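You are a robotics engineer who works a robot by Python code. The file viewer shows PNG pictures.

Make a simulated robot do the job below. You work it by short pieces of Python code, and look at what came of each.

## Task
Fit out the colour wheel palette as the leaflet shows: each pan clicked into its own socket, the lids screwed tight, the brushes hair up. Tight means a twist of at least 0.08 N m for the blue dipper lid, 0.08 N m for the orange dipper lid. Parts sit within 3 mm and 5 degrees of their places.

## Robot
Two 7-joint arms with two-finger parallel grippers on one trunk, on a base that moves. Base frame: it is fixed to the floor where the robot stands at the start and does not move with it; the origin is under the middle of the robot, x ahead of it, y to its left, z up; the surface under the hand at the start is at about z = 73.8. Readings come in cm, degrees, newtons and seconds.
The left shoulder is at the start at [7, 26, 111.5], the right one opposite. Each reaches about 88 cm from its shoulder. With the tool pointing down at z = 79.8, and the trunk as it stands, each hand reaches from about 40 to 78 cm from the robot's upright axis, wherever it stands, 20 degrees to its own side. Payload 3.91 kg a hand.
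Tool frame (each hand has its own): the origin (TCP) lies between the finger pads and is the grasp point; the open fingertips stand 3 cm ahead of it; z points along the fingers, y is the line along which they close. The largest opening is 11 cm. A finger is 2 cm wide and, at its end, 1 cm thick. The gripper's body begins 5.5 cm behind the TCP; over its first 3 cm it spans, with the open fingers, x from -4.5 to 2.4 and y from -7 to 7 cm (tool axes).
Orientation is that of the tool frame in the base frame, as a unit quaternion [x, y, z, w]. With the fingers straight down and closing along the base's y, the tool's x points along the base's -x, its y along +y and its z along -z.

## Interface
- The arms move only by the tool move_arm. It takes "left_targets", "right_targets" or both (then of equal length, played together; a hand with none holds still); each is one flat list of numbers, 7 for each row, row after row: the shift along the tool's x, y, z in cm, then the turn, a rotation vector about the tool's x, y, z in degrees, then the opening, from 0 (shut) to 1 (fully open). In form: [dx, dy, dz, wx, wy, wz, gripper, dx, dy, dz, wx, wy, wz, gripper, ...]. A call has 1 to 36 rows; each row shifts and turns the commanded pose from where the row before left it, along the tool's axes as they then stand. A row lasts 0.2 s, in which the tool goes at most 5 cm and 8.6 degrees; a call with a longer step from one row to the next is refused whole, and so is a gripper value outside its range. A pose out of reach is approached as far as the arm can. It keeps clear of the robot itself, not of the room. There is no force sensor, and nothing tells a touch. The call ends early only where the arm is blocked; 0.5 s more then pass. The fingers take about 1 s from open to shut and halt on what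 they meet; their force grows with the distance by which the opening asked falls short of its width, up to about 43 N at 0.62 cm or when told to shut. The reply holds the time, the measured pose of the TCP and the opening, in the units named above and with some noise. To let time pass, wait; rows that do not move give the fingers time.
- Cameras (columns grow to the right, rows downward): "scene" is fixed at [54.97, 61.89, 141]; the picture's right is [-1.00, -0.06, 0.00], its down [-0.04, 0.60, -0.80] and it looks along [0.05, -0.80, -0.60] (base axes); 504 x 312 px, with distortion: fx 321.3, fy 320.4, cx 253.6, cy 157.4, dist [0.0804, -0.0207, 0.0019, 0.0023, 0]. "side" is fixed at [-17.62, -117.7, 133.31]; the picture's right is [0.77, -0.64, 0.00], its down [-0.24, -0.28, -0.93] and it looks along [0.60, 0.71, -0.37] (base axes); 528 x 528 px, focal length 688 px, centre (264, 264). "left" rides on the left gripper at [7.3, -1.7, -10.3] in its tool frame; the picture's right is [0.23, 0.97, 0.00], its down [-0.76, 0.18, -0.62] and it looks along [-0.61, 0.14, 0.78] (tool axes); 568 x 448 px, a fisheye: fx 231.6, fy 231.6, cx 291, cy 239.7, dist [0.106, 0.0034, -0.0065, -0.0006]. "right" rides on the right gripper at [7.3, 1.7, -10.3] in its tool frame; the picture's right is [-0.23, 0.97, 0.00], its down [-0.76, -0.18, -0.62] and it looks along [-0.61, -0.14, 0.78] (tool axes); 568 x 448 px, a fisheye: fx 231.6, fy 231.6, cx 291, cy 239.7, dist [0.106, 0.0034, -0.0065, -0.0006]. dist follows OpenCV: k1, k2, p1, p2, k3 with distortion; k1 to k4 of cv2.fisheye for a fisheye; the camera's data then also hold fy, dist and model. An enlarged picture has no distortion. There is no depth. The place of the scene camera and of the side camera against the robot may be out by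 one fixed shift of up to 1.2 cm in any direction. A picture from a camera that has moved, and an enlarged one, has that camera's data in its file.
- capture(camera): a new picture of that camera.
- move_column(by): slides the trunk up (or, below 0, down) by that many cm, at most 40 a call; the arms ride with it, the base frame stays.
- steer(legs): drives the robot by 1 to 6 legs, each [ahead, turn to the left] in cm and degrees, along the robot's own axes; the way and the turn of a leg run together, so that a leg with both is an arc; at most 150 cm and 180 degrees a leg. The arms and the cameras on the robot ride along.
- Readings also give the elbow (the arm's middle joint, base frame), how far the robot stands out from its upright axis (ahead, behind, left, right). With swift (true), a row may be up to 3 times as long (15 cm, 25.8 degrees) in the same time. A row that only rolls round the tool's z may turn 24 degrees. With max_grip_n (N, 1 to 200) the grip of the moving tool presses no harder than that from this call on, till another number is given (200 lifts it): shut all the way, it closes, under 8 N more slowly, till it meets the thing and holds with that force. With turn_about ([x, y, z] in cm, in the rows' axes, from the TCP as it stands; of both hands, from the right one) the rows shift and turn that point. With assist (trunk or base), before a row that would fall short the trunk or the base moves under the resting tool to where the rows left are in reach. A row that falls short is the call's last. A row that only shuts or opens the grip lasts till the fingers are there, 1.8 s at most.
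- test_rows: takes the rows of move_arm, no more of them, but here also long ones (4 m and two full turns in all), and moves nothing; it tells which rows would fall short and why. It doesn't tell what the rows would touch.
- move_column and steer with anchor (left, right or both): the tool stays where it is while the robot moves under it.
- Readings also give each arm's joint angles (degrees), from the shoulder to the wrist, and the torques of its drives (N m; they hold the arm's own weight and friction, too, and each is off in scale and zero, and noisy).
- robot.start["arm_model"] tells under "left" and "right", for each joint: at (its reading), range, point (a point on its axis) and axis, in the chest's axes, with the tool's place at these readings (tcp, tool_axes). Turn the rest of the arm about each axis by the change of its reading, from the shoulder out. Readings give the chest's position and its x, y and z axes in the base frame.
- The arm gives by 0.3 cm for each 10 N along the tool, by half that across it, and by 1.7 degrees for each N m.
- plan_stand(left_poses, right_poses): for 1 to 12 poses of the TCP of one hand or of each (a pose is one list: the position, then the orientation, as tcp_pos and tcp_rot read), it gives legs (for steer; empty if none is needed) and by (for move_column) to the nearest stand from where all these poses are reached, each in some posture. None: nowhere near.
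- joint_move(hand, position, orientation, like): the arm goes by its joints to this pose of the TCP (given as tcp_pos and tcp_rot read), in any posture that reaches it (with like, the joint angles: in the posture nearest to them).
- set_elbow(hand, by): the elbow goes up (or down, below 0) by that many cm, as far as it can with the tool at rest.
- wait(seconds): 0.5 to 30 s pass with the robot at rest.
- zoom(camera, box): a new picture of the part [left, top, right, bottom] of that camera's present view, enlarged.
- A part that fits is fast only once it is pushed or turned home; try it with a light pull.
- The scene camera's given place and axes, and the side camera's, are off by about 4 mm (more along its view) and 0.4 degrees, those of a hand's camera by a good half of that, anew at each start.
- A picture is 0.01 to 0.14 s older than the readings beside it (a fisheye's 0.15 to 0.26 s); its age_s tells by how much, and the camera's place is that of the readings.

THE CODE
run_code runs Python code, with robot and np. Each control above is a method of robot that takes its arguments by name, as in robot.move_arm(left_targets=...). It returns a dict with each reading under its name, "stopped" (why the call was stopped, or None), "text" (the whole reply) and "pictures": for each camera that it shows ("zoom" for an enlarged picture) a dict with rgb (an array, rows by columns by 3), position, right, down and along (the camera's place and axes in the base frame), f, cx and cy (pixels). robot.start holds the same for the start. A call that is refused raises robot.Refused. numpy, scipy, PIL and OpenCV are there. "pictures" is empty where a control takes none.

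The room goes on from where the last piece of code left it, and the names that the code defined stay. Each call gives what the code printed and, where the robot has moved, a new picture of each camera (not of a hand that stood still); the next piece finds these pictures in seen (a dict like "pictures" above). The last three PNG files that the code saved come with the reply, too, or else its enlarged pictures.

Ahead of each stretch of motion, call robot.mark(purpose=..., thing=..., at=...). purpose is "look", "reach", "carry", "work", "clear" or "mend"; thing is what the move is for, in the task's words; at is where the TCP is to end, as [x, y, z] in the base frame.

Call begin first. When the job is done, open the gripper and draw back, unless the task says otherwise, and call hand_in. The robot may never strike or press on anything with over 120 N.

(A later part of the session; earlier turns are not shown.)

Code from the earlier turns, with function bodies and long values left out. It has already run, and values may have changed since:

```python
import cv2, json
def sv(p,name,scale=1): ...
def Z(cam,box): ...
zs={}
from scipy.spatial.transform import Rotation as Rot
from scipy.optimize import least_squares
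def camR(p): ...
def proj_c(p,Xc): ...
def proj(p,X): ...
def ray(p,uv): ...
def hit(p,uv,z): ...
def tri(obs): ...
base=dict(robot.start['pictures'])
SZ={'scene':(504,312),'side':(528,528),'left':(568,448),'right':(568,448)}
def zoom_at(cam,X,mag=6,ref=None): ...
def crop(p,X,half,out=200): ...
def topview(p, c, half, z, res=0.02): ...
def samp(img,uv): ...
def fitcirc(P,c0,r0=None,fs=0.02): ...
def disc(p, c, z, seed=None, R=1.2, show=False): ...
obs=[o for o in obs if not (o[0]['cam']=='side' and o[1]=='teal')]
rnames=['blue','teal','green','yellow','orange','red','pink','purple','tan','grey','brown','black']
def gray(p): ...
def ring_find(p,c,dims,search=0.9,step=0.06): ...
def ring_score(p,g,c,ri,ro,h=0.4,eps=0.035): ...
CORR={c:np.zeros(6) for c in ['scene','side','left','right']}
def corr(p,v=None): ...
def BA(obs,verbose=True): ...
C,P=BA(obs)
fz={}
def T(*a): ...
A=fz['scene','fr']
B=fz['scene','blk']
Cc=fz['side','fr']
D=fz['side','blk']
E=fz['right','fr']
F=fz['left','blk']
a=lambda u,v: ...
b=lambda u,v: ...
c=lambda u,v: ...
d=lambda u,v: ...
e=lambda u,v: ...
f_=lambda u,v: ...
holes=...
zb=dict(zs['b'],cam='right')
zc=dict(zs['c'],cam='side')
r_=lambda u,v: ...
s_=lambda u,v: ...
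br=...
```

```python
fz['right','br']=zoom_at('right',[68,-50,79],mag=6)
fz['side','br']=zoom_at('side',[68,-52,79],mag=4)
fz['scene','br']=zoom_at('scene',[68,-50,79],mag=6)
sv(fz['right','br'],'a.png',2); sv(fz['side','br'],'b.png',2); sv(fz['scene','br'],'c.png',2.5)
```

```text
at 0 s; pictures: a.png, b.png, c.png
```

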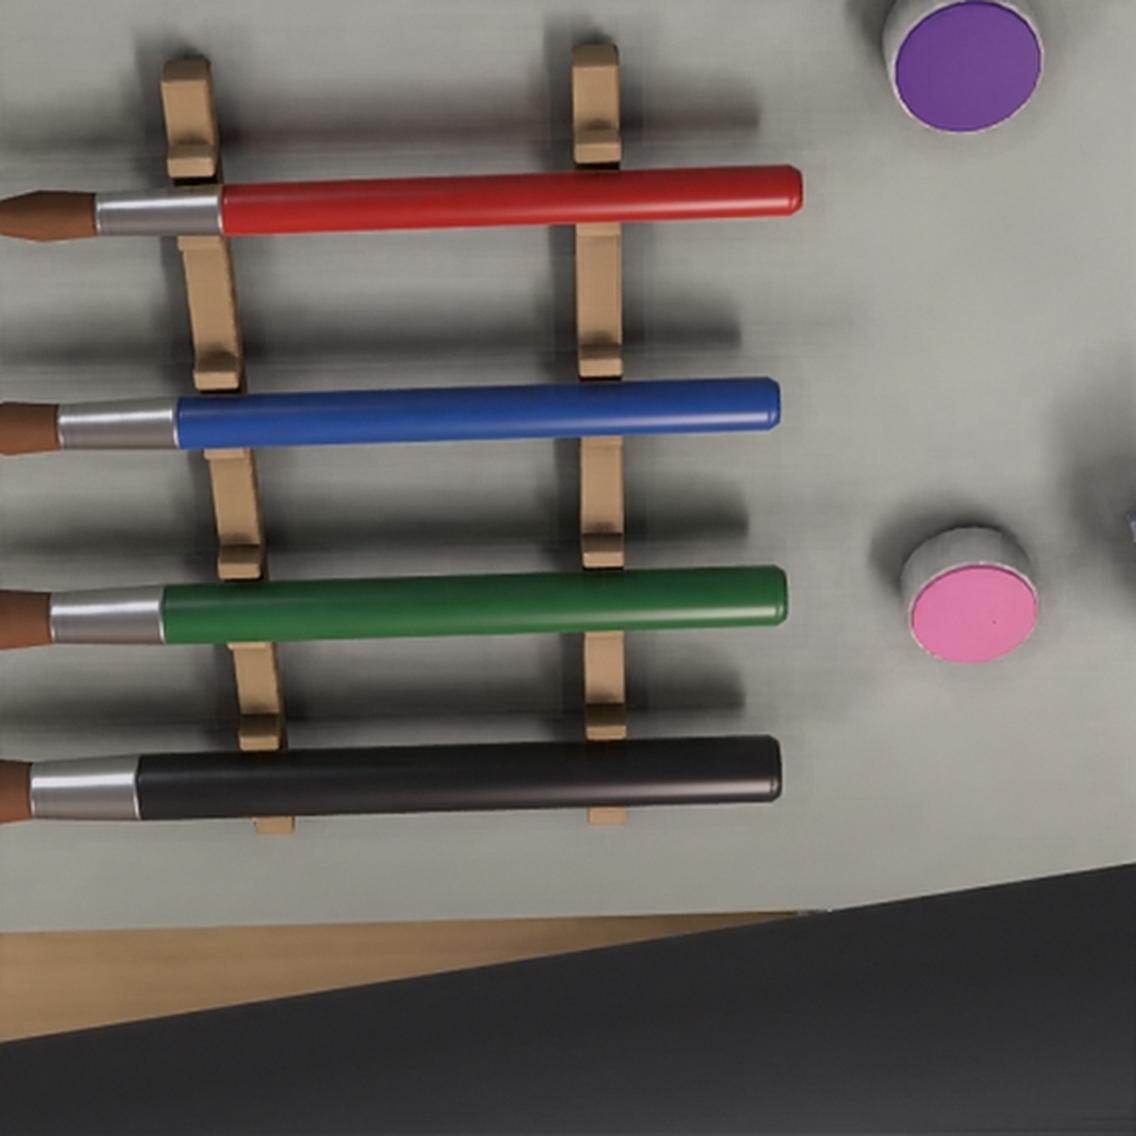

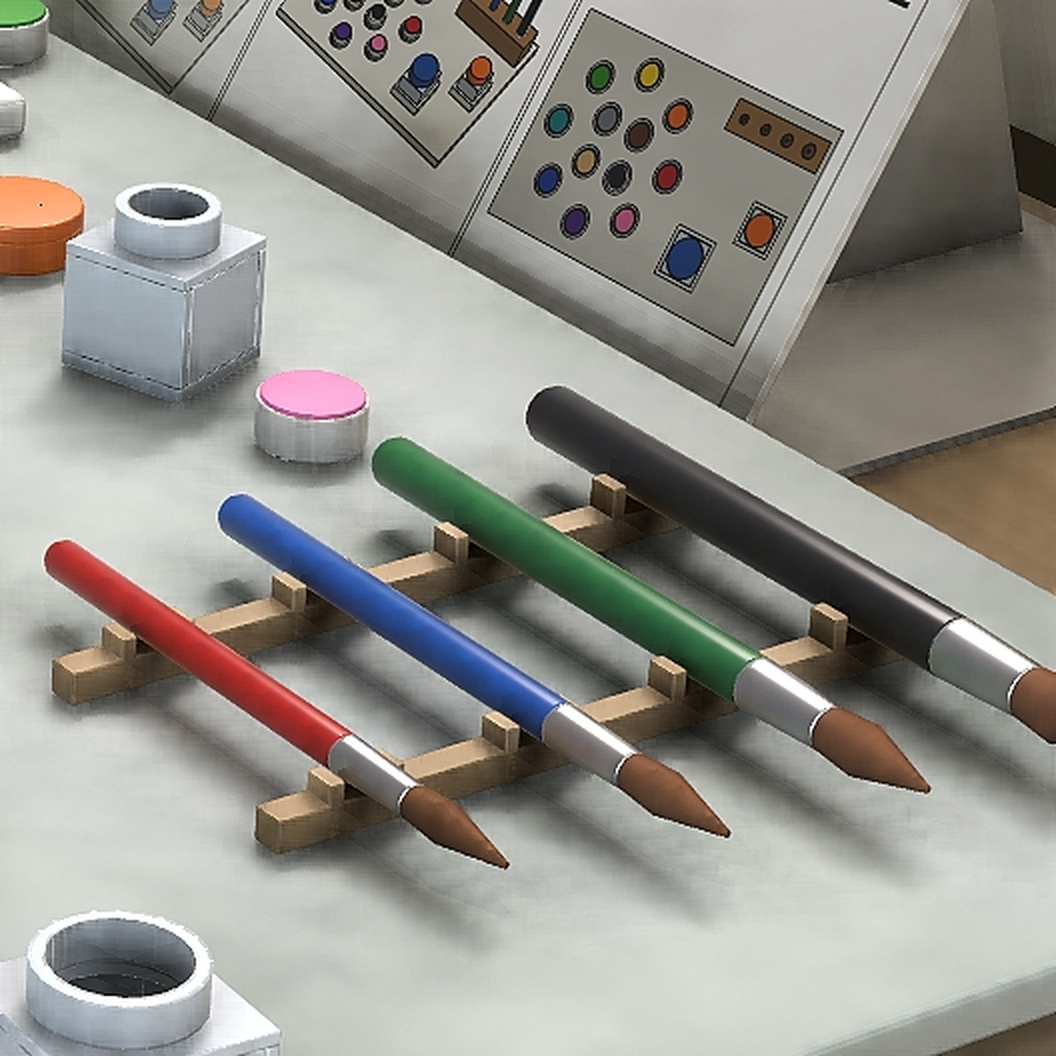

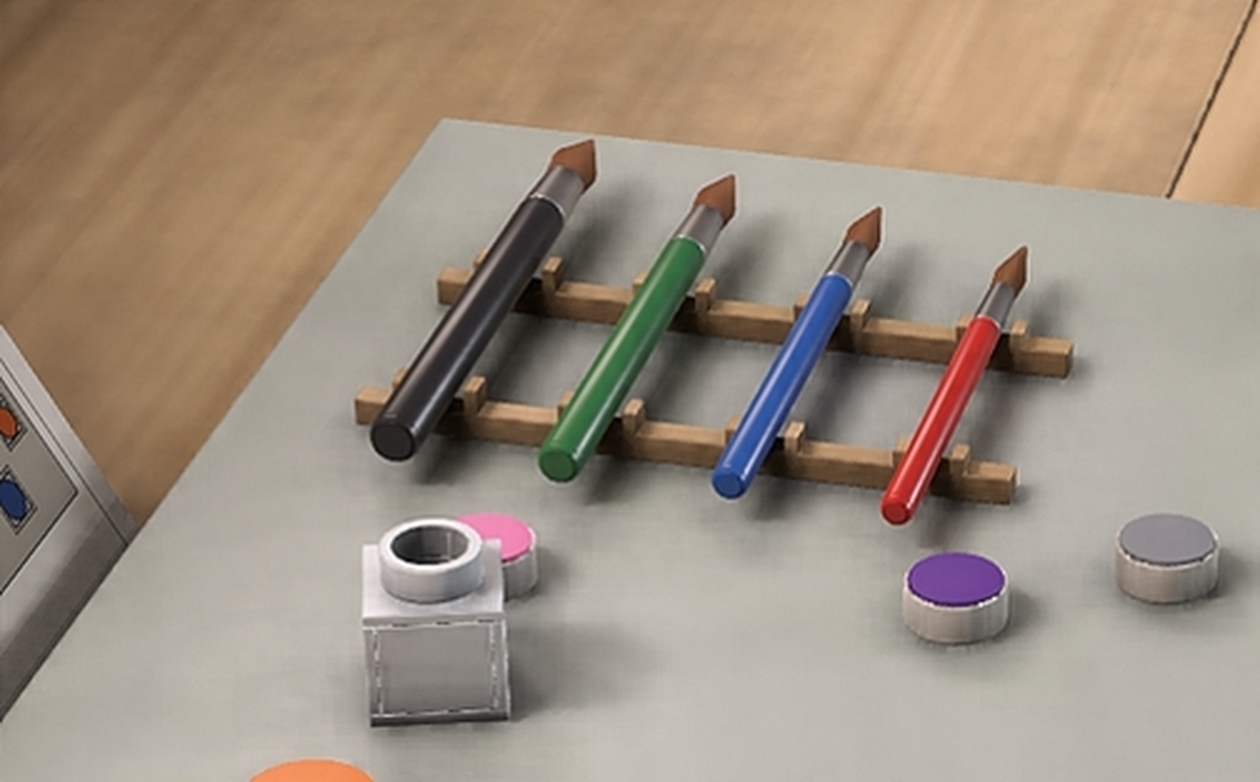

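```python
AM=robot.start['arm_model']
def FK(h,q):
    m=AM[h]; R=np.eye(3); t=np.zeros(3); pts=[];axs=[]
    for i in range(7):
        a=np.array(m['axis'][i]);a=a/np.linalg.norm(a); p=np.array(m['point'][i])
        pts.append(R@p+t); axs.append(R@a)
        Ri=Rot.from_rotvec(a*np.radians(q[i]-m['at'][i])).as_matrix()
        t=R@(p-Ri@p)+t; R=R@Ri
    return R@np.array(m['tcp'])+t, R@np.array(m['tool_axes']).T, np.array(pts), np.array(axs)
def und(p,uv):
    uv=np.atleast_2d(np.array(uv,float))
    K=np.array([[p['f'],0,p['cx']],[0,p.get('fy',p['f']),p['cy']],[0,0,1]])
    if p.get('model')=='fisheye': n=cv2.fisheye.undistortPoints(uv[:,None,:],K,np.array(p['dist']))[:,0]
    elif p.get('model')=='radial': n=cv2.undistortPoints(uv[:,None,:],K,np.array(p['dist']))[:,0]
    else: n=(uv-[p['cx'],p['cy']])/p['f']
    return n
def ray(p,uv):
    n=und(p,uv); d=np.c_[n,np.ones(len(n))]@camR(p).T
    return d/np.linalg.norm(d,axis=1)[:,None]
for c_ in base: base[c_]['cam']=c_
S=corr(base['scene']); Sd=corr(base['side']); L0=corr(base['left']); R0=corr(base['right'])
print('table edge',hit(S,[(324,63),(297,200),(274,310)],73.8), hit(Sd,[(90,239),(250,440)],73.8))
print('rack foot',hit(Sd,[(170,455),(200,490)],0), 'base',hit(L0,[(246,10),(322,72),(397,10)],25))
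za=dict(Z('side',[300,135,505,325]),cam='side'); zb2=dict(Z('scene',[78,50,210,195]),cam='scene')
print('leaflet TL',T((za,(153,42)),(zb2,(123,131))),'TR',T((za,(507,144)),(zb2,(288,12))))
print('leaflet near mat',hit(corr(za),[(30,322),(330,485)],77))
print('mat',hit(S,[(102,261),(268,300),(315,103),(226,92)],77))
sv(np.hstack([Z('left',[150,0,450,250])['rgb'][:528],Z('side',[0,228,300,528])['rgb']]),'a.png',1.3)
```

```text
table edge [[  27.567 -114.594   73.8  ]
 [  47.189   -5.857   73.8  ]
 [  53.64    26.941   73.8  ]] [[ 56.672  40.946  73.8  ]
 [ 34.017 -52.915  73.8  ]]
rack foot [[74.206 37.057  0.   ]
 [71.975 17.808  0.   ]] base [[ 11.658 -24.107  25.   ]
 [ 26.777   6.105  25.   ]
 [ -2.842  25.125  25.   ]]
leaflet TL (array([103.49 ,  -8.388, 100.158]), array([0.072, 0.072])) TR (array([ 95.559, -49.825, 100.113]), array([0.11, 0.11]))
leaflet near mat [[ 87.585  -9.56   77.   ]
 [ 80.791 -47.988  77.   ]]
mat [[ 92.985  19.374  77.   ]
 [ 54.968  26.67   77.   ]
 [ 37.456 -60.866  77.   ]
 [ 76.222 -69.385  77.   ]]
at 0 s; pictures: a.png
```

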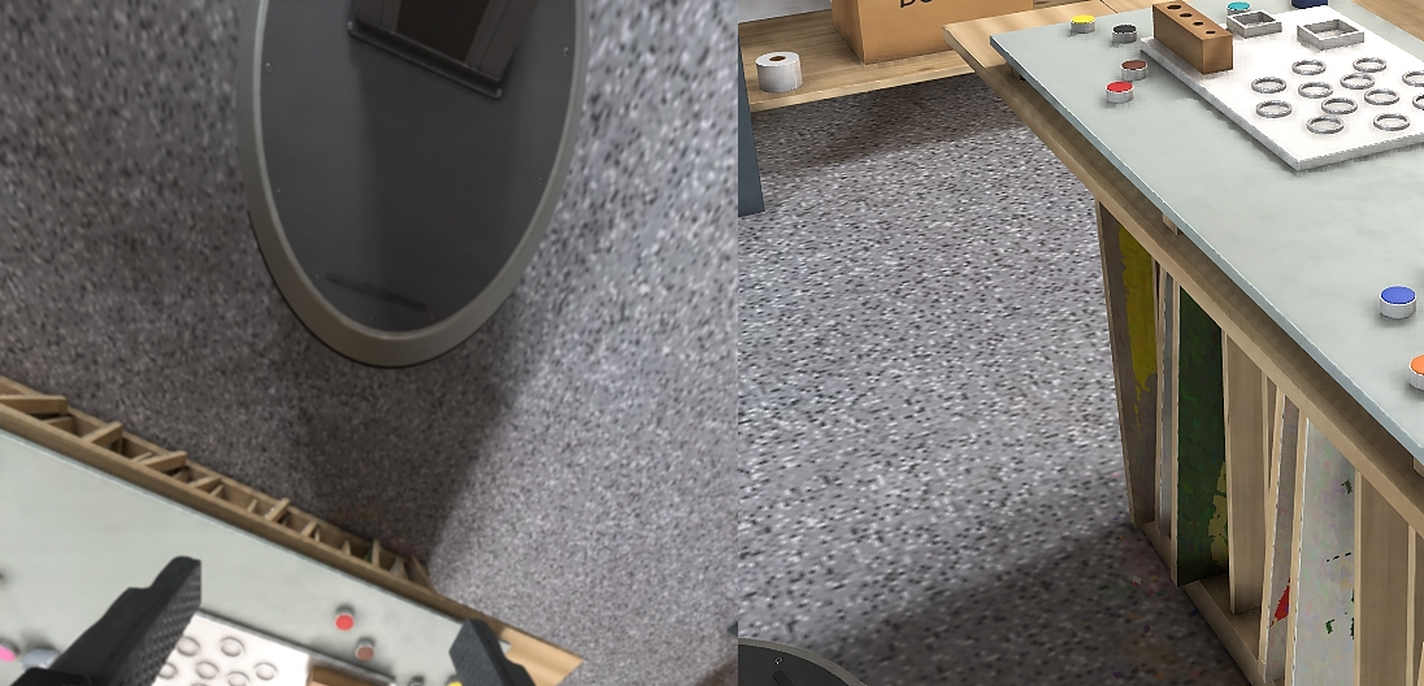

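```python
th0=np.radians(-10.8); eu=np.array([np.cos(th0),np.sin(th0),0]); ev=np.array([-np.sin(th0),np.cos(th0),0])
UV=lambda X:np.c_[np.atleast_2d(X)@eu,np.atleast_2d(X)@ev,np.atleast_2d(X)[:,2]]
zl=dict(Z('left',[200,110,380,230]),cam='left'); zsd=dict(Z('side',[110,300,290,528]),cam='side'); zsc=dict(Z('scene',[250,200,504,312]),cam='scene')
sv(zl,'a.png',2); sv(zsd,'b.png',2); sv(zsc,'c.png',2)
```

```text
at 0 s; pictures: a.png, b.png, c.png
```

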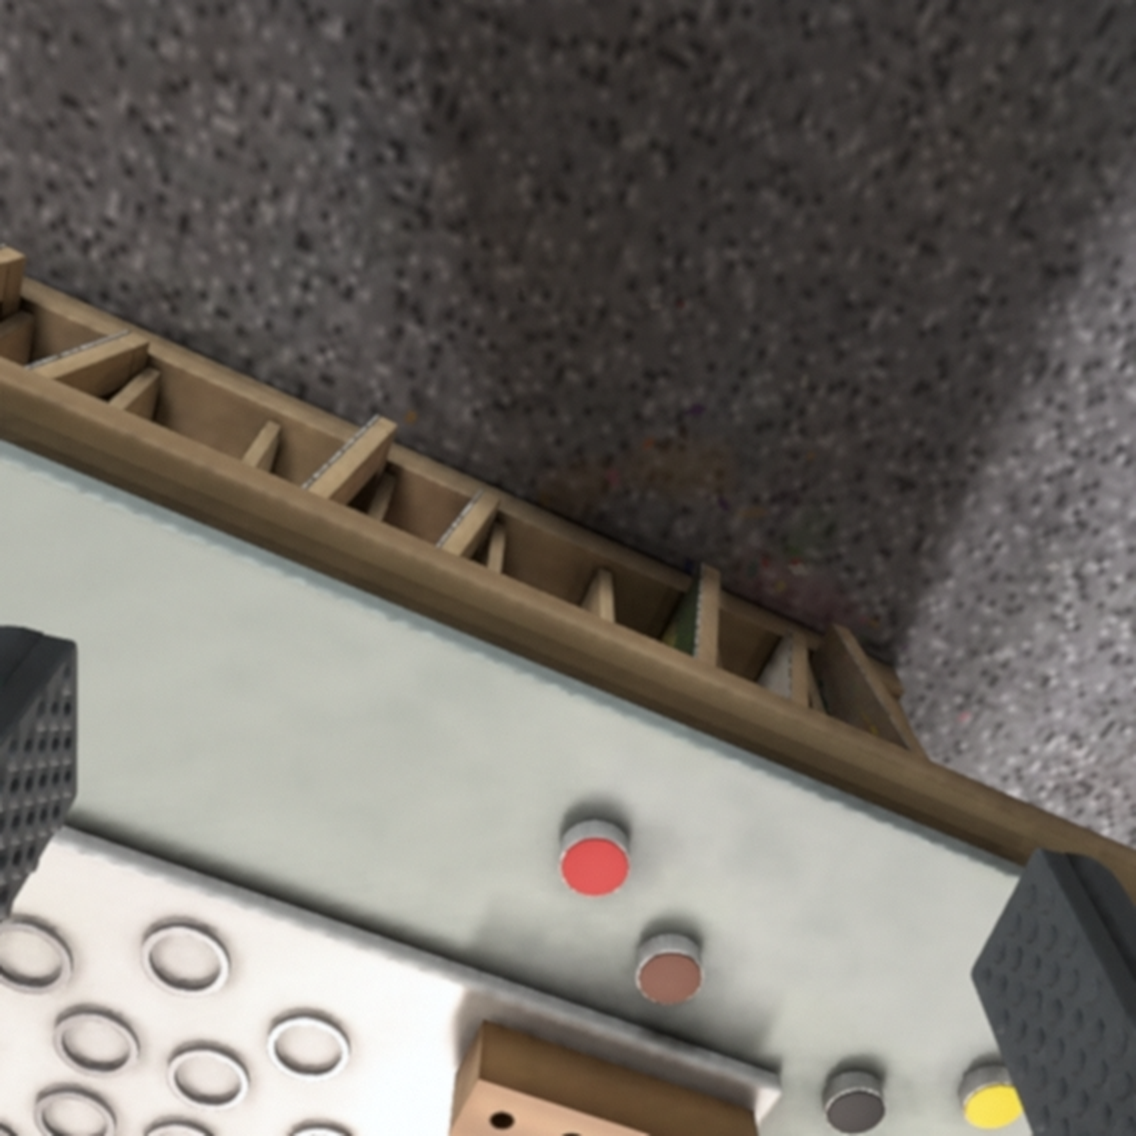

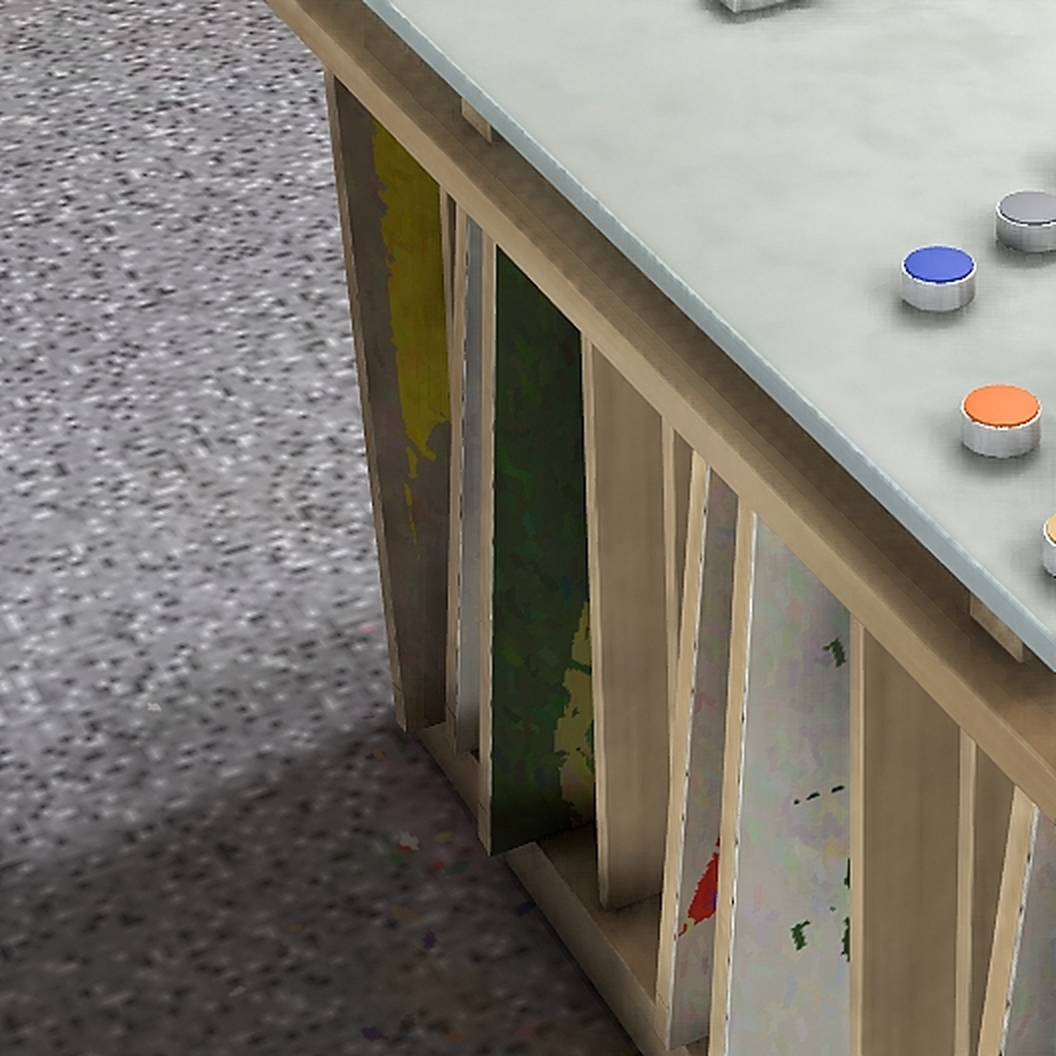

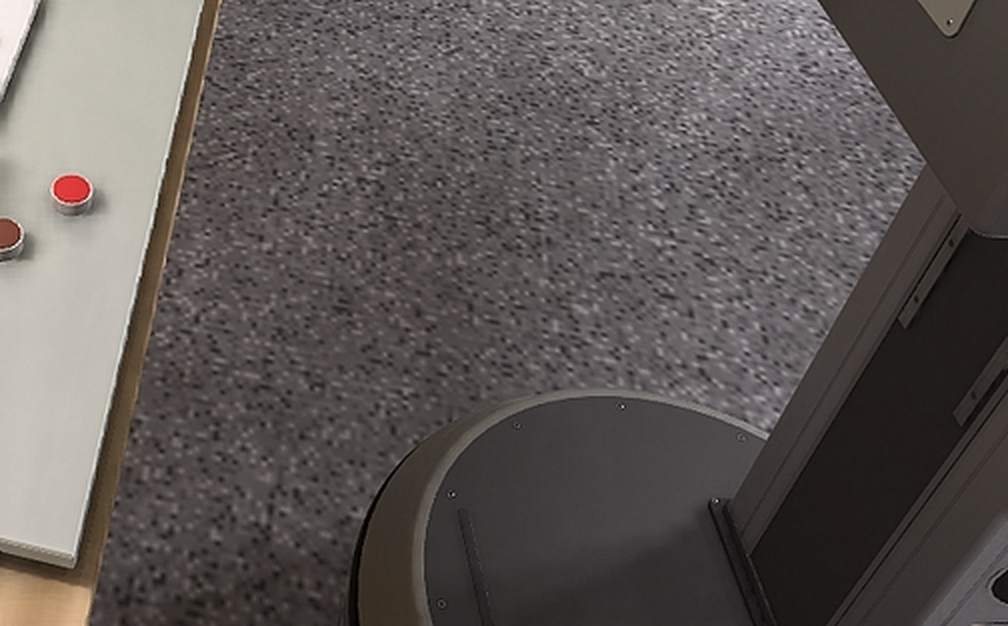

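```python
X,e_=T((zl,(708/2,567/2)),(zsd,(486/2,853/2))); print(X,e_,UV(X))
X,e_=T((zl,(838/2,625/2)),(zsd,(402/2,729/2))); print(X,e_,UV(X))
print(UV(hit(corr(zl),np.array([(10,248),(385,418),(250,385)])/2,X[2])))
print('edge',UV(hit(S,[(324,63),(297,200),(274,310)],73.8)))
def Rdown(yaw,pitch=0):
    # yaw: turn about base z from the start orientation; pitch>0 tips the fingers away from the camera side's floor (camera goes under)
    return Rot.from_euler('z',yaw,degrees=True).as_matrix()@np.diag([-1.,1,-1])@Rot.from_euler('y',-pitch,degrees=True).as_matrix()
print(Rdown(0,45))
def IK(h,pos,R,chest,q0,w=0.02):
    cp,cy=chest; Rc=Rot.from_euler('z',cy,degrees=True).as_matrix()
    p=Rc.T@(np.array(pos)-cp); Rt=Rc.T@R
    rg=np.array(AM[h]['range'])
    def f(q):
        t,Rr,pts,_=FK(h,q)
        return np.r_[t-p,np.degrees(Rot.from_matrix(Rt.T@Rr).as_rotvec())*0.3,w*(q-q0)/10]
    s=least_squares(f,np.clip(q0,rg[:,0]+3.1,rg[:,1]-3.1),bounds=(rg[:,0]+3,rg[:,1]-3))
    return s.x,np.linalg.norm(s.fun[:6])
tg={'right':[('grey',P['grey']),('Sgrey',P['Sgrey']),('tan',P['tan']),('Stan',P['Stan']),('green',P['green']),('Spurple',P['Spurple']),('Spink',P['Spink']),('Sorange',P['Sorange']),('frL',[79.4,-.4,80]),('frS',[75.3,7.1,80])],
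    'left':[('black',P['black']),('Sblack',P['Sblack']),('red',P['red']),('yellow',P['yellow']),('teal',P['teal']),('Steal',P['Steal']),('lidB',[87.3,12.7,78]),('frL',[79.4,-.4,81])]}
for ub,vb in [(22,0),(26,0)]:
    cp=ub*eu+vb*ev+[0,0,105]
    print(ub,vb,cp)
    for h in tg:
        q=np.array(AM[h]['at'])
        for n,X in tg[h]:
            q,e_=IK(h,np.array(X)+[0,0,2.4],Rdown(-10.8),(cp,-10.8),q); print(h,n,q.round(0),round(e_,2))
```

```text
[68.415 16.728  4.647] [0.093 0.093] [[64.068 29.251  4.647]]
[70.654 29.498  5.222] [0.031 0.031] [[63.875 42.215  5.222]]
[[ 63.895 -30.487   5.222]
 [ 63.846  -0.633   5.222]
 [ 65.888 -11.341   5.222]]
edge [[  48.552 -107.399   73.8  ]
 [  47.45     3.089   73.8  ]
 [  47.641   36.515   73.8  ]]
[[-0.707  0.     0.707]
 [ 0.     1.     0.   ]
 [-0.707  0.    -0.707]]
22 0 [ 21.61   -4.122 105.   ]
right grey [-48. 142.  28. 133. -45.   4. 169.] 0.01
right Sgrey [-63. 144.  55. 126. -30.   2. 169.] 14.98
right tan [-17. 129. -21. 132. -36.   4. 133.] 0.0
right Stan [-63. 144.  55. 122. -30.   3. 169.] 15.74
right green [-63. 144.  52. 110. -28.   5. 166.] 17.47
right Spurple [-63. 144.  54. 117. -27.   3. 169.] 18.68
right Spink [-63. 144.  55. 121. -24.   2. 169.] 21.9
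right Sorange [-63. 144.  55. 131. -23.  -1. 169.] 20.1
right frL [-63. 144.  58. 122. -20.   0. 169.] 28.01
right frS [-63. 144.  59. 128. -17.  -1. 169.] 32.2
left black [ 105.   41. -106.  140.  -81.    1. -169.] 1.81
left Sblack [ 120.   -8. -138.   93.  -36.   28. -169.] 0.0
left red [ 133.   -5. -144.  141.  -22.   -2. -149.] 0.34
left yellow [ 109.   45. -112.  141.  -81.    3. -169.] 3.43
left teal [ 124.   20. -144.  116.  -49.    4. -169.] 6.65
left Steal [ 116.  -18. -128.   82.  -47.   30. -167.] 0.0
left lidB [ 120.   17. -144.  100.  -48.    7. -169.] 9.33
left frL [ 125.    4. -144.  101.  -36.   23. -169.] 3.37
26 0 [ 25.539  -4.872 105.   ]
right grey [-44. 144.  19. 140. -38.  -1. 169.] 0.6
right Sgrey [-63. 144.  54. 130. -30.   1. 169.] 14.62
right tan [-14. 132. -33. 137. -28.   0. 130.] 0.0
right Stan [-63. 144.  55. 125. -30.   2. 169.] 15.05
right green [-63. 144.  53. 114. -30.   5. 168.] 15.98
right Spurple [-63. 144.  55. 121. -28.   3. 169.] 17.62
right Spink [-63. 144.  55. 124. -24.   1. 169.] 21.03
right Sorange [-63. 144.  54. 135. -22.  -3. 169.] 19.91
right frL [-63. 144.  58. 125. -20.  -0. 169.] 27.19
right frS [-63. 144.  59. 131. -16.  -2. 169.] 31.69
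left black [ 114.   38. -121.  141.  -68.    4. -169.] 1.9
left Sblack [ 116.   -2. -124.  101.  -52.   19. -169.] 0.0
left red [ 135.  -11. -144.  141.  -18.    2. -145.] 2.62
left yellow [ 116.   43. -125.  141.  -71.    6. -169.] 4.56
left teal [ 125.   22. -144.  123.  -49.    2. -169.] 5.45
left Steal [ 117.  -16. -124.   91.  -48.   26. -161.] 0.0
left lidB [ 122.   19. -144.  108.  -49.    6. -169.] 8.12
left frL [ 128.    5. -144.  108.  -35.   21. -169.] 2.05
at 0 s; pictures: none, as the robot has not moved
```

```python
def IKc(h,pos,R,chest,q0):
    # posture with joints kept towards mid-range
    cp,cy=chest; Rc=Rot.from_euler('z',cy,degrees=True).as_matrix()
    p=Rc.T@(np.array(pos)-cp); Rt=Rc.T@R
    rg=np.array(AM[h]['range']); mid=rg.mean(1); hf=(rg[:,1]-rg[:,0])/2
    def f(q):
        t,Rr,pts,_=FK(h,q)
        return np.r_[t-p,np.degrees(Rot.from_matrix(Rt.T@Rr).as_rotvec())*0.3,0.1*((q-mid)/hf)**3]
    s=least_squares(f,np.clip(q0,rg[:,0]+1.1,rg[:,1]-1.1),bounds=(rg[:,0]+1,rg[:,1]-1),max_nfev=60)
    return s.x,np.linalg.norm(s.fun[:6]),FK(h,s.x)[2][3]
import time
t0=time.time()
cp=24*eu+0*ev+[0,0,111.4]
for h,yaw in (('right',80),('left',80)):
    for n,X in tg[h]:
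        q0=np.array(AM[h]['at']); q0[6]+= -90 if h=='right' else 90
        q,e_,el=IKc(h,np.array(X)+[0,0,2.4],Rdown(yaw),(cp,-10.8),q0); print(h,n,q.round(0),round(e_,2),el.round(0))
rng=np.random.default_rng(0)
for h in tg:
    rg=np.array(AM[h]['range'])
    for i in range(6):
        q,e_,el=IKc(h,P['Sblack']+[0,0,2.4],Rdown(80),(cp,-10.8),rng.uniform(rg[:,0],rg[:,1])); print(h,q.round(0),round(e_,2),el.round(0))
print(time.time()-t0)
```

```text
right grey [-62. 139.  33. 134. -48.  -8.  78.] 0.0 [ 34. -49.  12.]
right Sgrey [-65. 146.  49. 128. -27.  -2.  86.] 15.68 [ 37. -45.  12.]
right tan [-19. 111. -16. 132. -50.  -7.  39.] 0.0 [ 14. -62.  11.]
right Stan [-65. 146.  49. 123. -27.  -1.  83.] 16.42 [ 37. -45.  12.]
right green [-65. 146.  47. 111. -24.   2.  75.] 17.84 [ 37. -45.  12.]
right Spurple [-65. 146.  49. 119. -24.   0.  80.] 19.23 [ 37. -45.  12.]
right Spink [-65. 146.  51. 122. -22.  -1.  83.] 22.48 [ 37. -45.  12.]
right Sorange [-65. 146.  52. 132. -23.  -3.  90.] 20.83 [ 37. -45.  12.]
right frL [-65. 146.  55. 123. -19.  -1.  86.] 28.38 [ 37. -45.  12.]
right frS [-65. 146.  57. 128. -18.  -2.  90.] 32.62 [ 37. -45.  12.]
left black [ 104.   41. -123.  137.  -66.   -9.  -89.] 0.0 [37. 49.  6.]
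left Sblack [ 102.   -0. -118.   92.  -62.   11.  -88.] 0.0 [44. 23.  6.]
left red [ 105.    6. -122.  143.  -60.  -14.  -50.] 0.0 [44. 27.  8.]
left yellow [ 105.   52. -125.  140.  -68.  -11.  -96.] 0.0 [32. 54.  5.]
left teal [ 103.   37. -121.  106.  -65.    4. -112.] 0.0 [39. 46.  6.]
left Steal [ 100.  -14. -115.   80.  -64.   15.  -84.] 0.0 [43. 14.  5.]
left lidB [ 101.   28. -123.   82.  -64.   13. -125.] 0.0 [41. 41.  5.]
left frL [ 105.   15. -121.   95.  -62.   13. -100.] 0.0 [43. 33.  8.]
right [  74.  -19. -146.    3.   74.  114.  171.] 10.42 [ 40. -12. -12.]
right [ 71. -22. 146.   3. -83. 114.  28.] 19.25 [ 40. -13. -14.]
right [  67.  -22.  146.   78.  -83. -114. -117.] 30.28 [ 39. -13. -16.]
right [-65. 146.  50. 124. -24.  -1.  84.] 19.51 [ 37. -45.  12.]
right [ 71. -22. 146.   3. -83. 114.  28.] 19.25 [ 40. -13. -14.]
right [  73.  -20. -146.    3.   83.  114. -167.] 8.7 [ 40. -12. -12.]
left [ 102.   -0. -118.   92.  -62.   11.  -88.] 0.0 [44. 23.  6.]
left [ 102.   -0. -118.   92.  -62.   11.  -88.] 0.0 [44. 23.  6.]
left [  72.  -20.   15.    3.  -68. -112.  171.] 9.8 [42. 14. -8.]
left [ 88. -22. 146.  25.  83.  51.   2.] 8.93 [43. 13. -4.]
left [ 102.   -0. -118.   92.  -62.   11.  -88.] 0.0 [44. 23.  6.]
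left [169. 146. 146. 140.  -5. -54. 150.] 25.41 [  3.  46. -32.]
1.653346061706543
at 0 s; pictures: none, as the robot has not moved
```

```python
def allsol(h,pos,R,chest,n=60):
    rg=np.array(AM[h]['range']); out=[]
    for i in range(n):
        q,e_,el=IKc(h,pos,R,chest,rng.uniform(rg[:,0],rg[:,1]))
        if e_<0.1 and not any(np.abs(q-o[0]).max()<8 for o in out): out.append((q,el))
    return out
for h in tg:
    for n in ('Sblack','grey' if h=='right' else 'black'):
        for q,el in allsol(h,P[n]+[0,0,2.4],Rdown(80),(cp,-10.8)): print(h,n,q.round(0),el.round(0))
q,e_,el=IKc('right',P['Sblack']+[0,0,2.4],Rdown(80),(cp,-10.8),np.array([102,0,118,92,62,11,0.]));print(q,e_)
for h in tg:
    t,R_,pts,axs=FK(h,np.zeros(7)); print(h,t,R_.round(2),pts.round(1),axs.round(2),sep='\n')
```

```text
right Sblack [ 100.   -7. -116.   84.  -64.   13.   91.] [ 44. -18.   5.]
right grey [-62. 139.  33. 134. -48.  -8.  78.] [ 34. -49.  12.]
right grey [114. -17. 139. 134.  44.  -8.  76.] [ 42. -17.  13.]
right grey [ 105.   50. -123.  134.  -68.   -8.   78.] [ 33. -53.   5.]
left Sblack [ 102.   -0. -118.   92.  -62.   11.  -88.] [44. 23.  6.]
left black [ 104.   41. -123.  137.  -66.   -9.  -89.] [37. 49.  6.]
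[ 86.952 -22.    146.     22.746  83.     42.659 171.   ] 9.837002144069112
right
[  6.99  -26.007 -87.791]
[[-1.  0.  0.]
 [ 0.  1. -0.]
 [-0. -0. -1.]]
[[  7.  -18.8   0. ]
 [  7.  -26.    0. ]
 [  7.  -26.  -11.3]
 [ 10.1 -26.  -37.8]
 [  7.  -26.  -61. ]
 [  7.  -26.  -68.8]
 [  7.  -26.  -74.3]]
[[ 0. -1.  0.]
 [-1.  0. -0.]
 [ 0. -0. -1.]
 [-0. -1.  0.]
 [-1.  0. -0.]
 [-0. -1.  0.]
 [ 0. -0. -1.]]
left
[  6.998  26.03  -87.811]
[[-1. -0.  0.]
 [-0.  1. -0.]
 [-0. -0. -1.]]
[[  7.   18.8   0. ]
 [  7.   26.   -0. ]
 [  7.   26.  -11.4]
 [ 10.1  26.  -37.8]
 [  7.   26.  -61.1]
 [  7.   26.  -68.8]
 [  7.   26.  -74.3]]
[[ 0. -1.  0.]
 [ 1. -0.  0.]
 [-0.  0.  1.]
 [-0. -1.  0.]
 [ 1. -0.  0.]
 [-0. -1.  0.]
 [-0.  0.  1.]]
at 0 s; pictures: none, as the robot has not moved
```

```python
QN={'right':np.array([102,10,-118,105,-64,5,80.]),'left':np.array([102,10,-118,105,-64,5,-80.])}
def margin(h,q):
    rg=np.array(AM[h]['range']); return np.minimum(q-rg[:,0],rg[:,1]-q)
up=np.array([0,0,2.4])
Rpick=Rot.from_euler('z',-100.8,degrees=True).as_matrix()@Rdown(0,-45)
print(Rpick)
TG=[('right','grey',P['grey']+up,Rdown(80)),('right','blue',P['blue']+up,Rdown(80)),('right','tan',P['tan']+up,Rdown(0)),('right','green',P['green']+up,Rdown(20)),('right','Spink',P['Spink']+up,Rdown(80)),('right','frS',[75.3,7.1,83],Rdown(80)),('right','frL',[79.4,-.4,83],Rdown(80)),
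('right','brK',[73,-55,80],Rpick),('right','brR',[60,-52,80],Rpick),('right','holeK',[65.6,9.6,92],Rdown(0,45)),('right','holeK90',[67,8.2,92],Rdown(80,45)),('right','holeK45',[66,8.6,92],Rdown(45,45)),
('left','red',P['red']+up,Rdown(60)),('left','yellow',P['yellow']+up,Rdown(80)),('left','Steal',P['Steal']+up,Rdown(80)),('left','lidB',[87.3,12.7,80.4],Rdown(80))]
for ah,tn,zc in [(22,0,111.4),(22,-6,111.4),(24,-10,111.4),(22,-6,117)]:
    a_=np.radians(tn/2); cp=np.array([ah*np.cos(a_),ah*np.sin(a_),zc]); print('---',ah,tn,zc)
    for h,n,X,R_ in TG:
        q,e_,el=IKc(h,X,R_,(cp,tn),QN[h]); print(h,n,q.round(0),round(e_,1),round(margin(h,q).min()))
```

```text
[[ 0.132  0.982  0.132]
 [ 0.695 -0.187  0.695]
 [ 0.707  0.    -0.707]]
--- 22 0 111.4
right grey [ 105.   75. -120.  135.  -76.   -8.   68.] 0.0 8
right blue [  96.   84. -110.  143.  -81.  -10.   68.] 0.0 1
right tan [ 24. 114. -66. 125. -46.  -2. 106.] 0.0 19
right green [  98.   18. -119.   74.  -67.   15.  127.] 0.0 17
right Spink [ 101.    7. -119.   86.  -63.   13.   89.] 0.0 21
right frS [ 101.  -16. -118.   67.  -65.   22.   95.] 0.0 7
right frL [ 102.   -7. -120.   69.  -65.   21.   88.] 0.0 16
right brK [  94.   63. -131.   58.  -40.   64. -156.] 0.0 16
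right brR [  65.   87.  -86.   90.  -56.   42. -162.] 0.0 10
right holeK [ 85.  -1. -83. 110. -83. -42. 171.] 10.3 1
right holeK90 [ 88.  16. -88. 115. -48. -14. 103.] 0.0 29
right holeK45 [ 105.   -0. -103.  124.  -60.  -39.  165.] 0.0 7
left red [ 103.   -5. -115.  124.  -62.   -3.  -85.] 0.0 18
left yellow [ 104.   29. -121.  127.  -64.   -4.  -97.] 0.0 17
left Steal [  85.  -22.  -92.   61.  -76.   -4. -107.] 4.0 1
left lidB [  98.    1. -128.   54.  -62.   28. -132.] 0.0 19
--- 22 -6 111.4
right grey [ 105.   62. -122.  132.  -71.   -7.   70.] 0.0 12
right blue [ 106.   70. -123.  140.  -74.  -10.   71.] 0.0 4
right tan [ 19. 105. -46. 125. -60.  -4. 110.] 0.0 19
right green [  97.    6. -120.   62.  -67.   19.  123.] 0.0 17
right Spink [ 100.   -3. -118.   75.  -64.   16.   84.] 0.0 20
right frS [ 92. -22. -99.  52. -81.   6.  78.] 1.0 1
right frL [ 100.  -19. -122.   55.  -65.   28.   81.] 0.0 4
right brK [  93.   53. -131.   56.  -35.   64. -150.] 0.0 16
right brR [  82.   77. -103.   89.  -54.   41. -158.] 0.0 14
right holeK [ 89. -13. -86.  99. -83. -38. 171.] 8.8 1
right holeK90 [ 88.   8. -89. 108. -47. -11.  99.] 0.0 31
right holeK45 [100.  -5. -98. 117. -61. -37. 156.] 0.0 16
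left red [ 103.    1. -117.  131.  -61.   -7.  -79.] 0.0 13
left yellow [ 104.   39. -122.  133.  -65.   -7.  -95.] 0.0 11
left Steal [  87.  -22.  -95.   56.  -83.   -0. -106.] 1.0 1
left lidB [  99.   13. -125.   67.  -63.   21. -128.] 0.0 21
--- 24 -10 111.4
right grey [ 105.   56. -123.  133.  -69.   -7.   73.] 0.0 11
right blue [ 106.   63. -125.  142.  -71.  -11.   75.] 0.0 2
right tan [ 19.  99. -39. 128. -69.  -5. 112.] 0.0 15
right green [  97.    1. -119.   62.  -67.   19.  124.] 0.0 17
right Spink [  99.   -9. -117.   74.  -64.   17.   84.] 0.0 14
right frS [ 90. -22. -95.  59. -79.   2.  81.] 2.6 1
right frL [  93.  -22. -104.   47.  -79.   13.   70.] 0.4 1
right brK [  93.   50. -128.   59.  -36.   61. -150.] 0.0 19
right brR [  83.   74. -104.   92.  -53.   40. -155.] 0.0 17
right holeK [ 90. -19. -86.  96. -83. -37. 171.] 8.7 1
right holeK90 [ 88.   2. -89. 107. -47. -11. 100.] 0.0 25
right holeK45 [100. -11. -97. 115. -61. -37. 156.] 0.0 12
left red [ 104.    2. -119.  139.  -60.  -11.  -70.] 0.0 5
left yellow [ 105.   45. -125.  140.  -66.  -11.  -91.] 0.0 4
left Steal [ 100.  -19. -115.   73.  -65.   17.  -86.] 0.0 4
left lidB [ 101.   24. -123.   80.  -63.   14. -123.] 0.0 21
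--- 22 -6 117
right grey [  92.   62. -117.  126.  -68.  -14.   65.] 0.0 16
right blue [  89.   69. -116.  134.  -70.  -19.   66.] 0.0 10
right tan [ 19.  98. -53. 121. -57. -10. 107.] 0.0 23
right green [  89.    5. -117.   56.  -67.   14.  118.] 0.0 17
right Spink [  92.   -4. -117.   70.  -65.   11.   80.] 0.0 19
right frS [ 83. -22. -96.  47. -80.  -3.  73.] 1.3 1
right frL [  92.  -20. -121.   48.  -66.   22.   77.] 0.0 3
right brK [  84.   51. -131.   50.  -24.   66. -146.] 0.0 16
right brR [  75.   74. -105.   84.  -45.   42. -159.] 0.0 13
right holeK [ 73. -11. -86. 101. -83. -60. 171.] 7.7 1
right holeK90 [ 79.   8. -88. 105. -47. -15.  91.] 0.0 31
right holeK45 [ 87.  -4. -97. 114. -61. -45. 146.] 0.0 19
left red [  94.    1. -120.  126.  -63.  -14.  -83.] 0.0 18
left yellow [  94.   39. -121.  127.  -65.  -14. -100.] 0.0 17
left Steal [  79.  -22.  -92.   51.  -81.  -10. -112.] 1.2 1
left lidB [  92.   13. -123.   62.  -61.   17. -131.] 0.0 23
at 0 s; pictures: none, as the robot has not moved
```

```python
TA=[('right','blue',P['blue']+up,Rdown(80)),('right','tan',P['tan']+up,Rdown(0)),('right','green',P['green']+up,Rdown(20)),('right','Spink',P['Spink']+up,Rdown(80)),('right','Sorange',P['Sorange']+up,Rdown(80)),
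('left','red',P['red']+up,Rdown(60)),('left','yellow',P['yellow']+up,Rdown(80)),('left','Steal',P['Steal']+up,Rdown(80)),('left','Syellow',P['Syellow']+up,Rdown(80))]
res=[]
for ah in (21,23,25,27):
  for tn in (-8,-11,-14):
    for zc in (111.4,117):
        a_=np.radians(tn/2); cp=np.array([ah*np.cos(a_),ah*np.sin(a_),zc]); ms=[]
        for h,n,X,R_ in TA:
            q,e_,el=IKc(h,X,R_,(cp,tn),QN[h]); ms.append(round(margin(h,q).min()-10*e_))
        res.append((min(ms),ah,tn,zc,ms))
for r in sorted(res,reverse=True)[:10]: print(r)
```

```text
(5, 25, -11, 117, [7, 20, 17, 13, 14, 8, 7, 5, 16])
(5, 23, -11, 117, [11, 13, 16, 11, 14, 11, 10, 5, 17])
(5, 23, -11, 111.4, [5, 10, 17, 11, 15, 5, 5, 5, 17])
(5, 23, -14, 117, [12, 12, 11, 5, 10, 7, 8, 10, 20])
(4, 25, -14, 117, [9, 12, 15, 7, 10, 5, 4, 10, 19])
(4, 21, -11, 117, [14, 12, 13, 8, 14, 14, 14, 4, 17])
(3, 27, -11, 117, [4, 18, 17, 14, 14, 5, 3, 5, 15])
(3, 21, -14, 111.4, [11, 4, 8, 3, 10, 5, 6, 10, 21])
(2, 23, -14, 111.4, [7, 2, 13, 6, 10, 2, 2, 10, 21])
(2, 21, -11, 111.4, [9, 2, 16, 9, 14, 8, 9, 4, 18])
at 0 s; pictures: none, as the robot has not moved
```

```python
robot.mark(purpose='reach',thing='grey pan',at=[54.4,-43.5,80.5])
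r=robot.steer(legs=[[23,-12]])
print(r['text'])
```

```text
time_s: 1.9
left_tcp_pos: [59.84, -12.84, 107.92]
left_tcp_rot: [0.106, 0.994, 0.0, 0.001]
left_grip_width: 11.0
left_joint angles: [135.1, -1.0, -98.9, 105.7, -66.1, 40.5, -158.1]
left_joint torques: [22.61, 8.52, 7.24, -3.68, 0.05, -0.23, -0.05]
left_elbow: [60.7, 12.11, 137.82]
right_tcp_pos: [55.3, -56.64, 108.47]
right_tcp_rot: [0.106, 0.994, 0.0, 0.0]
right_grip_width: 10.98
right_joint angles: [-18.3, 137.5, 19.9, 107.3, -68.4, 40.2, 131.7]
right_joint torques: [12.4, 10.5, 7.22, -5.01, -0.02, 0.09, -0.02]
right_elbow: [30.46, -56.14, 137.82]
trunk travel left (down, up): [-62.5, 31.5]
robot x, y, heading: [22.42, -2.3, -12.2]
stands out: [48.6, 28.4, 32.3, 59.0]
chest position: [22.53, -2.28, 111.44]
chest axes: [[0.9776, -0.2103, 0.0018], [0.2103, 0.9776, -0.0002], [-0.0017, 0.0006, 1.0]]
at 2 s; pictures: scene, right, left, side
```

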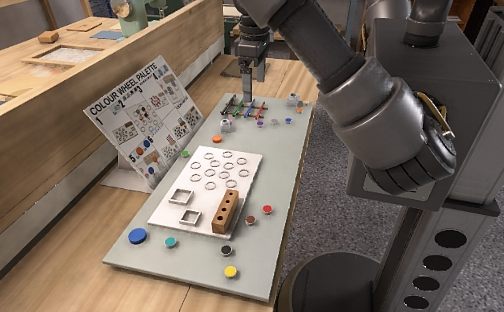

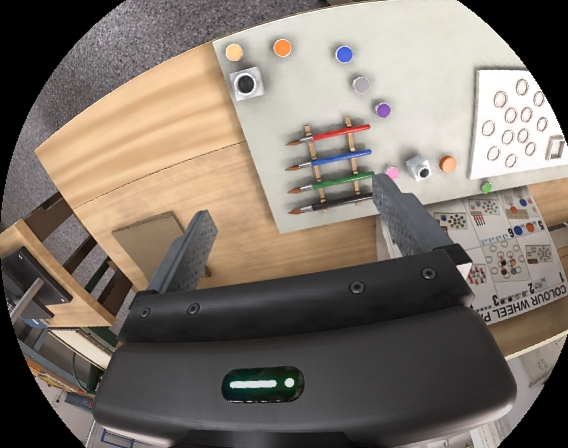

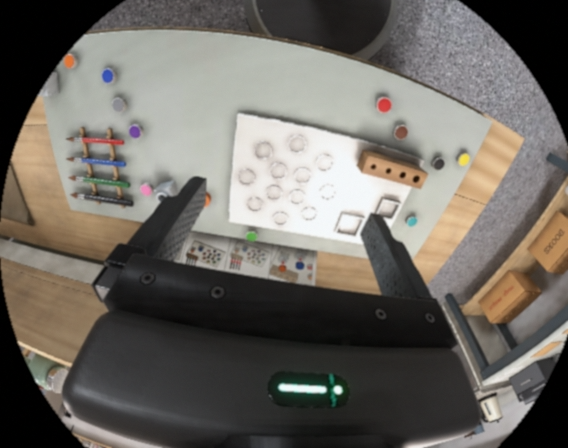

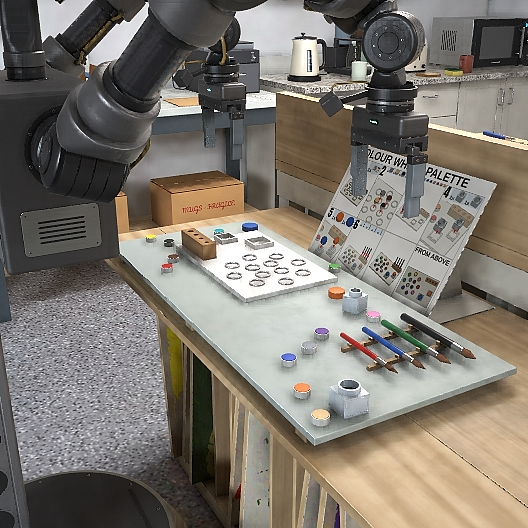

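```python
last=r
for o in obs: o[0]['shot']=(o[0]['cam'],0)
shotn=[0]
def cur(cam):
    p=robot.capture(camera=cam)['pictures'][cam]; p['cam']=cam; return p
def zoom_pts(cam,pts,pad=2.0,minmag=6):
    ref=cur(cam); pts=np.atleast_2d(pts)
    ex=np.vstack([pts+d for d in np.array([[pad,0,0],[-pad,0,0],[0,pad,0],[0,-pad,0]])])
    uv=proj(corr(ref),ex); lo=uv.min(0); hi=uv.max(0); W,H=SZ[cam]
    w=max((hi-lo).max(),W/minmag); w=min(w,H-1); h=w if cam!='scene' else max(hi[1]-lo[1],w*H/W)
    cc=(lo+hi)/2
    l=min(max(cc[0]-w/2,0),W-w); t=min(max(cc[1]-h/2,0),H-h)
    p=Z(cam,[float(l),float(t),float(l+w),float(t+h)]); p['cam']=cam; p['shot']=(cam,shotn[0])
    return p
def inside(p,X,pad=1.8):
    ex=np.array(X)+np.array([[pad,0,0],[-pad,0,0],[0,pad,0],[0,-pad,0]])
    uv=proj(p,ex); H,W=p['rgb'].shape[:2]
    return (uv>1).all() and (uv[:,0]<W-1).all() and (uv[:,1]<H-1).all()
def see(cam,names,add=True,show=None):
    out={}; ims=[]
    for n in names:
        p=zoom_pts(cam,P[n]); q=corr(p)
        if not inside(q,P[n]): print(cam,n,'out of view'); continue
        if n[0]=='S':
            c,s=ring_find(q,P[n],(1.38,1.64,0.4),search=0.3,step=0.075); ok=s>5.5; info=round(s,1)
        else:
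            c,rr,med,fr,col=disc(q,P[n],P[n][2],seed=1); ok=fr>0.7 and abs(rr-1.2)<0.06; info=(round(rr,3),round(fr,2))
        print(cam,n,(c-P[n])[:2],info,'' if ok else 'REJECT')
        if ok:
            out[n]=c
            if add: obs.append((p,n,proj(q,c)[0],1))
        im=topview(q,c,2.2,c[2],0.022)[0].copy()
        for rad in ((1.38,1.64) if n[0]=='S' else (1.2,)): cv2.circle(im,(1592,1592),int(rad/0.022*16),(0,255,0),1,cv2.LINE_AA,4)
        ims.append(im)
    if show and ims:
        while len(ims)%min(6,len(ims)): ims.append(ims[0]*0)
        k=min(6,len(ims)); sv(np.vstack([np.hstack(ims[i:i+k]) for i in range(0,len(ims),k)]),show)
    return out
SH={}
def BA(obs,verbose=True,sp=0.04,sr=0.08):
    names=sorted(set(o[1] for o in obs)); cams=['scene','side','left','right']
    shots=sorted(set(o[0]['shot'] for o in obs if o[0]['cam'] in('left','right')))
    nn=len(names); ns=len(shots)
    x0=np.concatenate([np.zeros(27),[78.2,78.5],np.concatenate([P[n][:2] for n in names]),np.zeros(6*ns)])
    Rs=np.array([camR(o[0]) for o in obs]); Ps=np.array([o[0]['position'] for o in obs])
    D=np.array([np.r_[und(o[0],o[2])[0],1] for o in obs]); D/=np.linalg.norm(D,axis=1)[:,None]
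    ci=np.array([cams.index(o[0]['cam']) for o in obs]); ni=np.array([names.index(o[1]) for o in obs])
    si=np.array([shots.index(o[0]['shot']) if o[0]['shot'] in shots else ns for o in obs]); isS=np.array([n[0]=='S' for n in names])
    Rb=[camR(base[c]) for c in cams[:2]]
    def un(x):
        C=x[:24].reshape(4,6).copy()
        for i in (0,1): C[i,:3]+=Rb[i].T@x[24:27]
        PP=np.c_[x[29:29+2*nn].reshape(-1,2),np.where(isS,x[28],x[27])]
        return C,PP,np.vstack([x[29+2*nn:].reshape(-1,6),np.zeros(6)])
    sc=np.array([.25,.25,.4,.25,.25,.25]); sc=np.r_[sc,sc,sc*.6,sc*.6,.6,.6,.6]
    def f(x):
        C,PP,Sx=un(x); V=C[ci]+Sx[si]
        Xc=np.einsum('ni,nij->nj',PP[ni]-Ps,Rs)-V[:,:3]
        Xc=Rot.from_rotvec(np.radians(V[:,3:])).inv().apply(Xc)
        return np.r_[(np.cross(Xc,D)/0.02).ravel(),x[:27]/sc,(Sx[:-1]/np.array([sp,sp,sp,sr,sr,sr])).ravel()]
    s=least_squares(f,x0,loss='soft_l1',f_scale=2)
    C,PP,Sx=un(s.x); cov=np.linalg.inv(s.jac.T@s.jac); sd=np.sqrt(np.diag(cov))
    if verbose:
        print('cams',s.x[:24].reshape(4,6),'\nshift',s.x[24:27],'z',s.x[27:29],'sd',sd[27:31],'hand sd',sd[12:24])
        print('shots',dict(zip(shots[-4:],Sx[:-1][-4:].round(2).tolist())))
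        e=np.linalg.norm(s.fun[:3*len(obs)].reshape(-1,3),axis=1)*0.02
        print('rms',np.sqrt((e**2).mean()),[(o[0]['shot'],o[1],round(x,3)) for o,x in zip(obs,e) if x>0.06])
    for i,c in enumerate(cams): CORR[c]=C[i]
    for i,n in enumerate(names): P[n]=PP[i]
    for i,k in enumerate(shots): SH[k]=Sx[i]
shotn[0]=1
see('left',['S'+n for n in rnames]+['red','brown','black','yellow','teal','green','grey','blue','purple','orange'],show='a.png')
see('right',['S'+n for n in ['blue','teal','green','tan','grey','purple','black','pink']]+['tan','orange','blue','grey','purple','green'],show='b.png')
BA(obs)
```

```text
left Sblue [-0.019  0.125] 10.8 
left Steal [-0.067  0.119] 10.1 
left Sgreen [-0.113  0.109] 10.8 
left Syellow [-0.112  0.134] 12.8 
left Sorange [-0.094  0.176] 14.6 
left Sred [-0.057  0.191] 13.6 
left Spink [-0.004  0.185] 12.8 
left Spurple [0.007 0.155] 12.2 
left Stan [-0.037  0.151] 12.2 
left Sgrey [-0.08   0.126] 12.4 
left Sbrown [-0.074  0.15 ] 13.6 
left Sblack [-0.028  0.169] 13.5 
left red [-0.186  0.163] (np.float64(1.213), np.float64(1.0)) 
left brown [-0.177  0.185] (np.float64(1.217), np.float64(0.97)) 
left black [-0.184  0.223] (np.float64(1.224), np.float64(1.0)) 
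left yellow [-0.184  0.262] (np.float64(1.207), np.float64(1.0)) 
left teal [-0.059  0.326] (np.float64(1.192), np.float64(0.97)) 
left green [0.019 0.105] (np.float64(1.224), np.float64(0.82)) 
left grey [-0.073 -0.002] (np.float64(1.181), np.float64(0.88)) 
left blue [-0.069  0.058] (np.float64(1.197), np.float64(1.0)) 
left purple [-0.073  0.062] (np.float64(1.22), np.float64(0.96)) 
left orange [-0.073  0.016] (np.float64(1.207), np.float64(1.0)) 
right Sblue [-0.236  0.115] 10.7 
right Steal [-0.252  0.11 ] 10.7 
right Sgreen [-0.256  0.081] 7.3 
right Stan [-0.239  0.128] 6.6 
right Sgrey [-0.244  0.094] 6.6 
right Spurple [-0.195  0.136] 5.5 
right Sblack [-0.227  0.098] 5.6 
right Spink [-0.208  0.099] 5.0 REJECT
right tan [-0.356 -0.004] (np.float64(1.236), np.float64(0.82)) 
right orange [-0.323  0.027] (np.float64(1.218), np.float64(1.0)) 
right blue [-0.31   0.042] (np.float64(1.215), np.float64(1.0)) 
right grey [-0.304  0.06 ] (np.float64(1.18), np.float64(0.83)) 
right purple [-0.279  0.064] (np.float64(1.194), np.float64(1.0)) 
right green [-0.203  0.094] (np.float64(1.193), np.float64(0.98)) 
cams [[-0.078 -0.25   0.425 -0.112 -0.059  0.167]
 [-0.301 -0.001  0.944  0.268  0.102  0.091]
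 [ 0.021 -0.043 -0.05   0.079  0.07  -0.053]
 [ 0.254 -0.017 -0.068  0.052  0.047  0.027]] 
shift [0.219 0.568 0.014] z [78.571 78.865] sd [0.179 0.179 0.161 0.137] hand sd [0.127 0.111 0.164 0.073 0.072 0.075 0.125 0.108 0.159 0.074 0.072 0.075]
shots {('left', 0): [0.03, -0.0, -0.06, -0.05, 0.05, -0.05], ('left', 1): [-0.02, -0.0, 0.06, 0.08, -0.03, 0.03], ('right', 0): [-0.03, -0.01, -0.08, 0.03, -0.0, 0.0], ('right', 1): [0.05, 0.01, 0.07, -0.01, 0.02, 0.01]}
rms 0.013155529255784063 []
at 2 s; pictures: a.png, b.png
```

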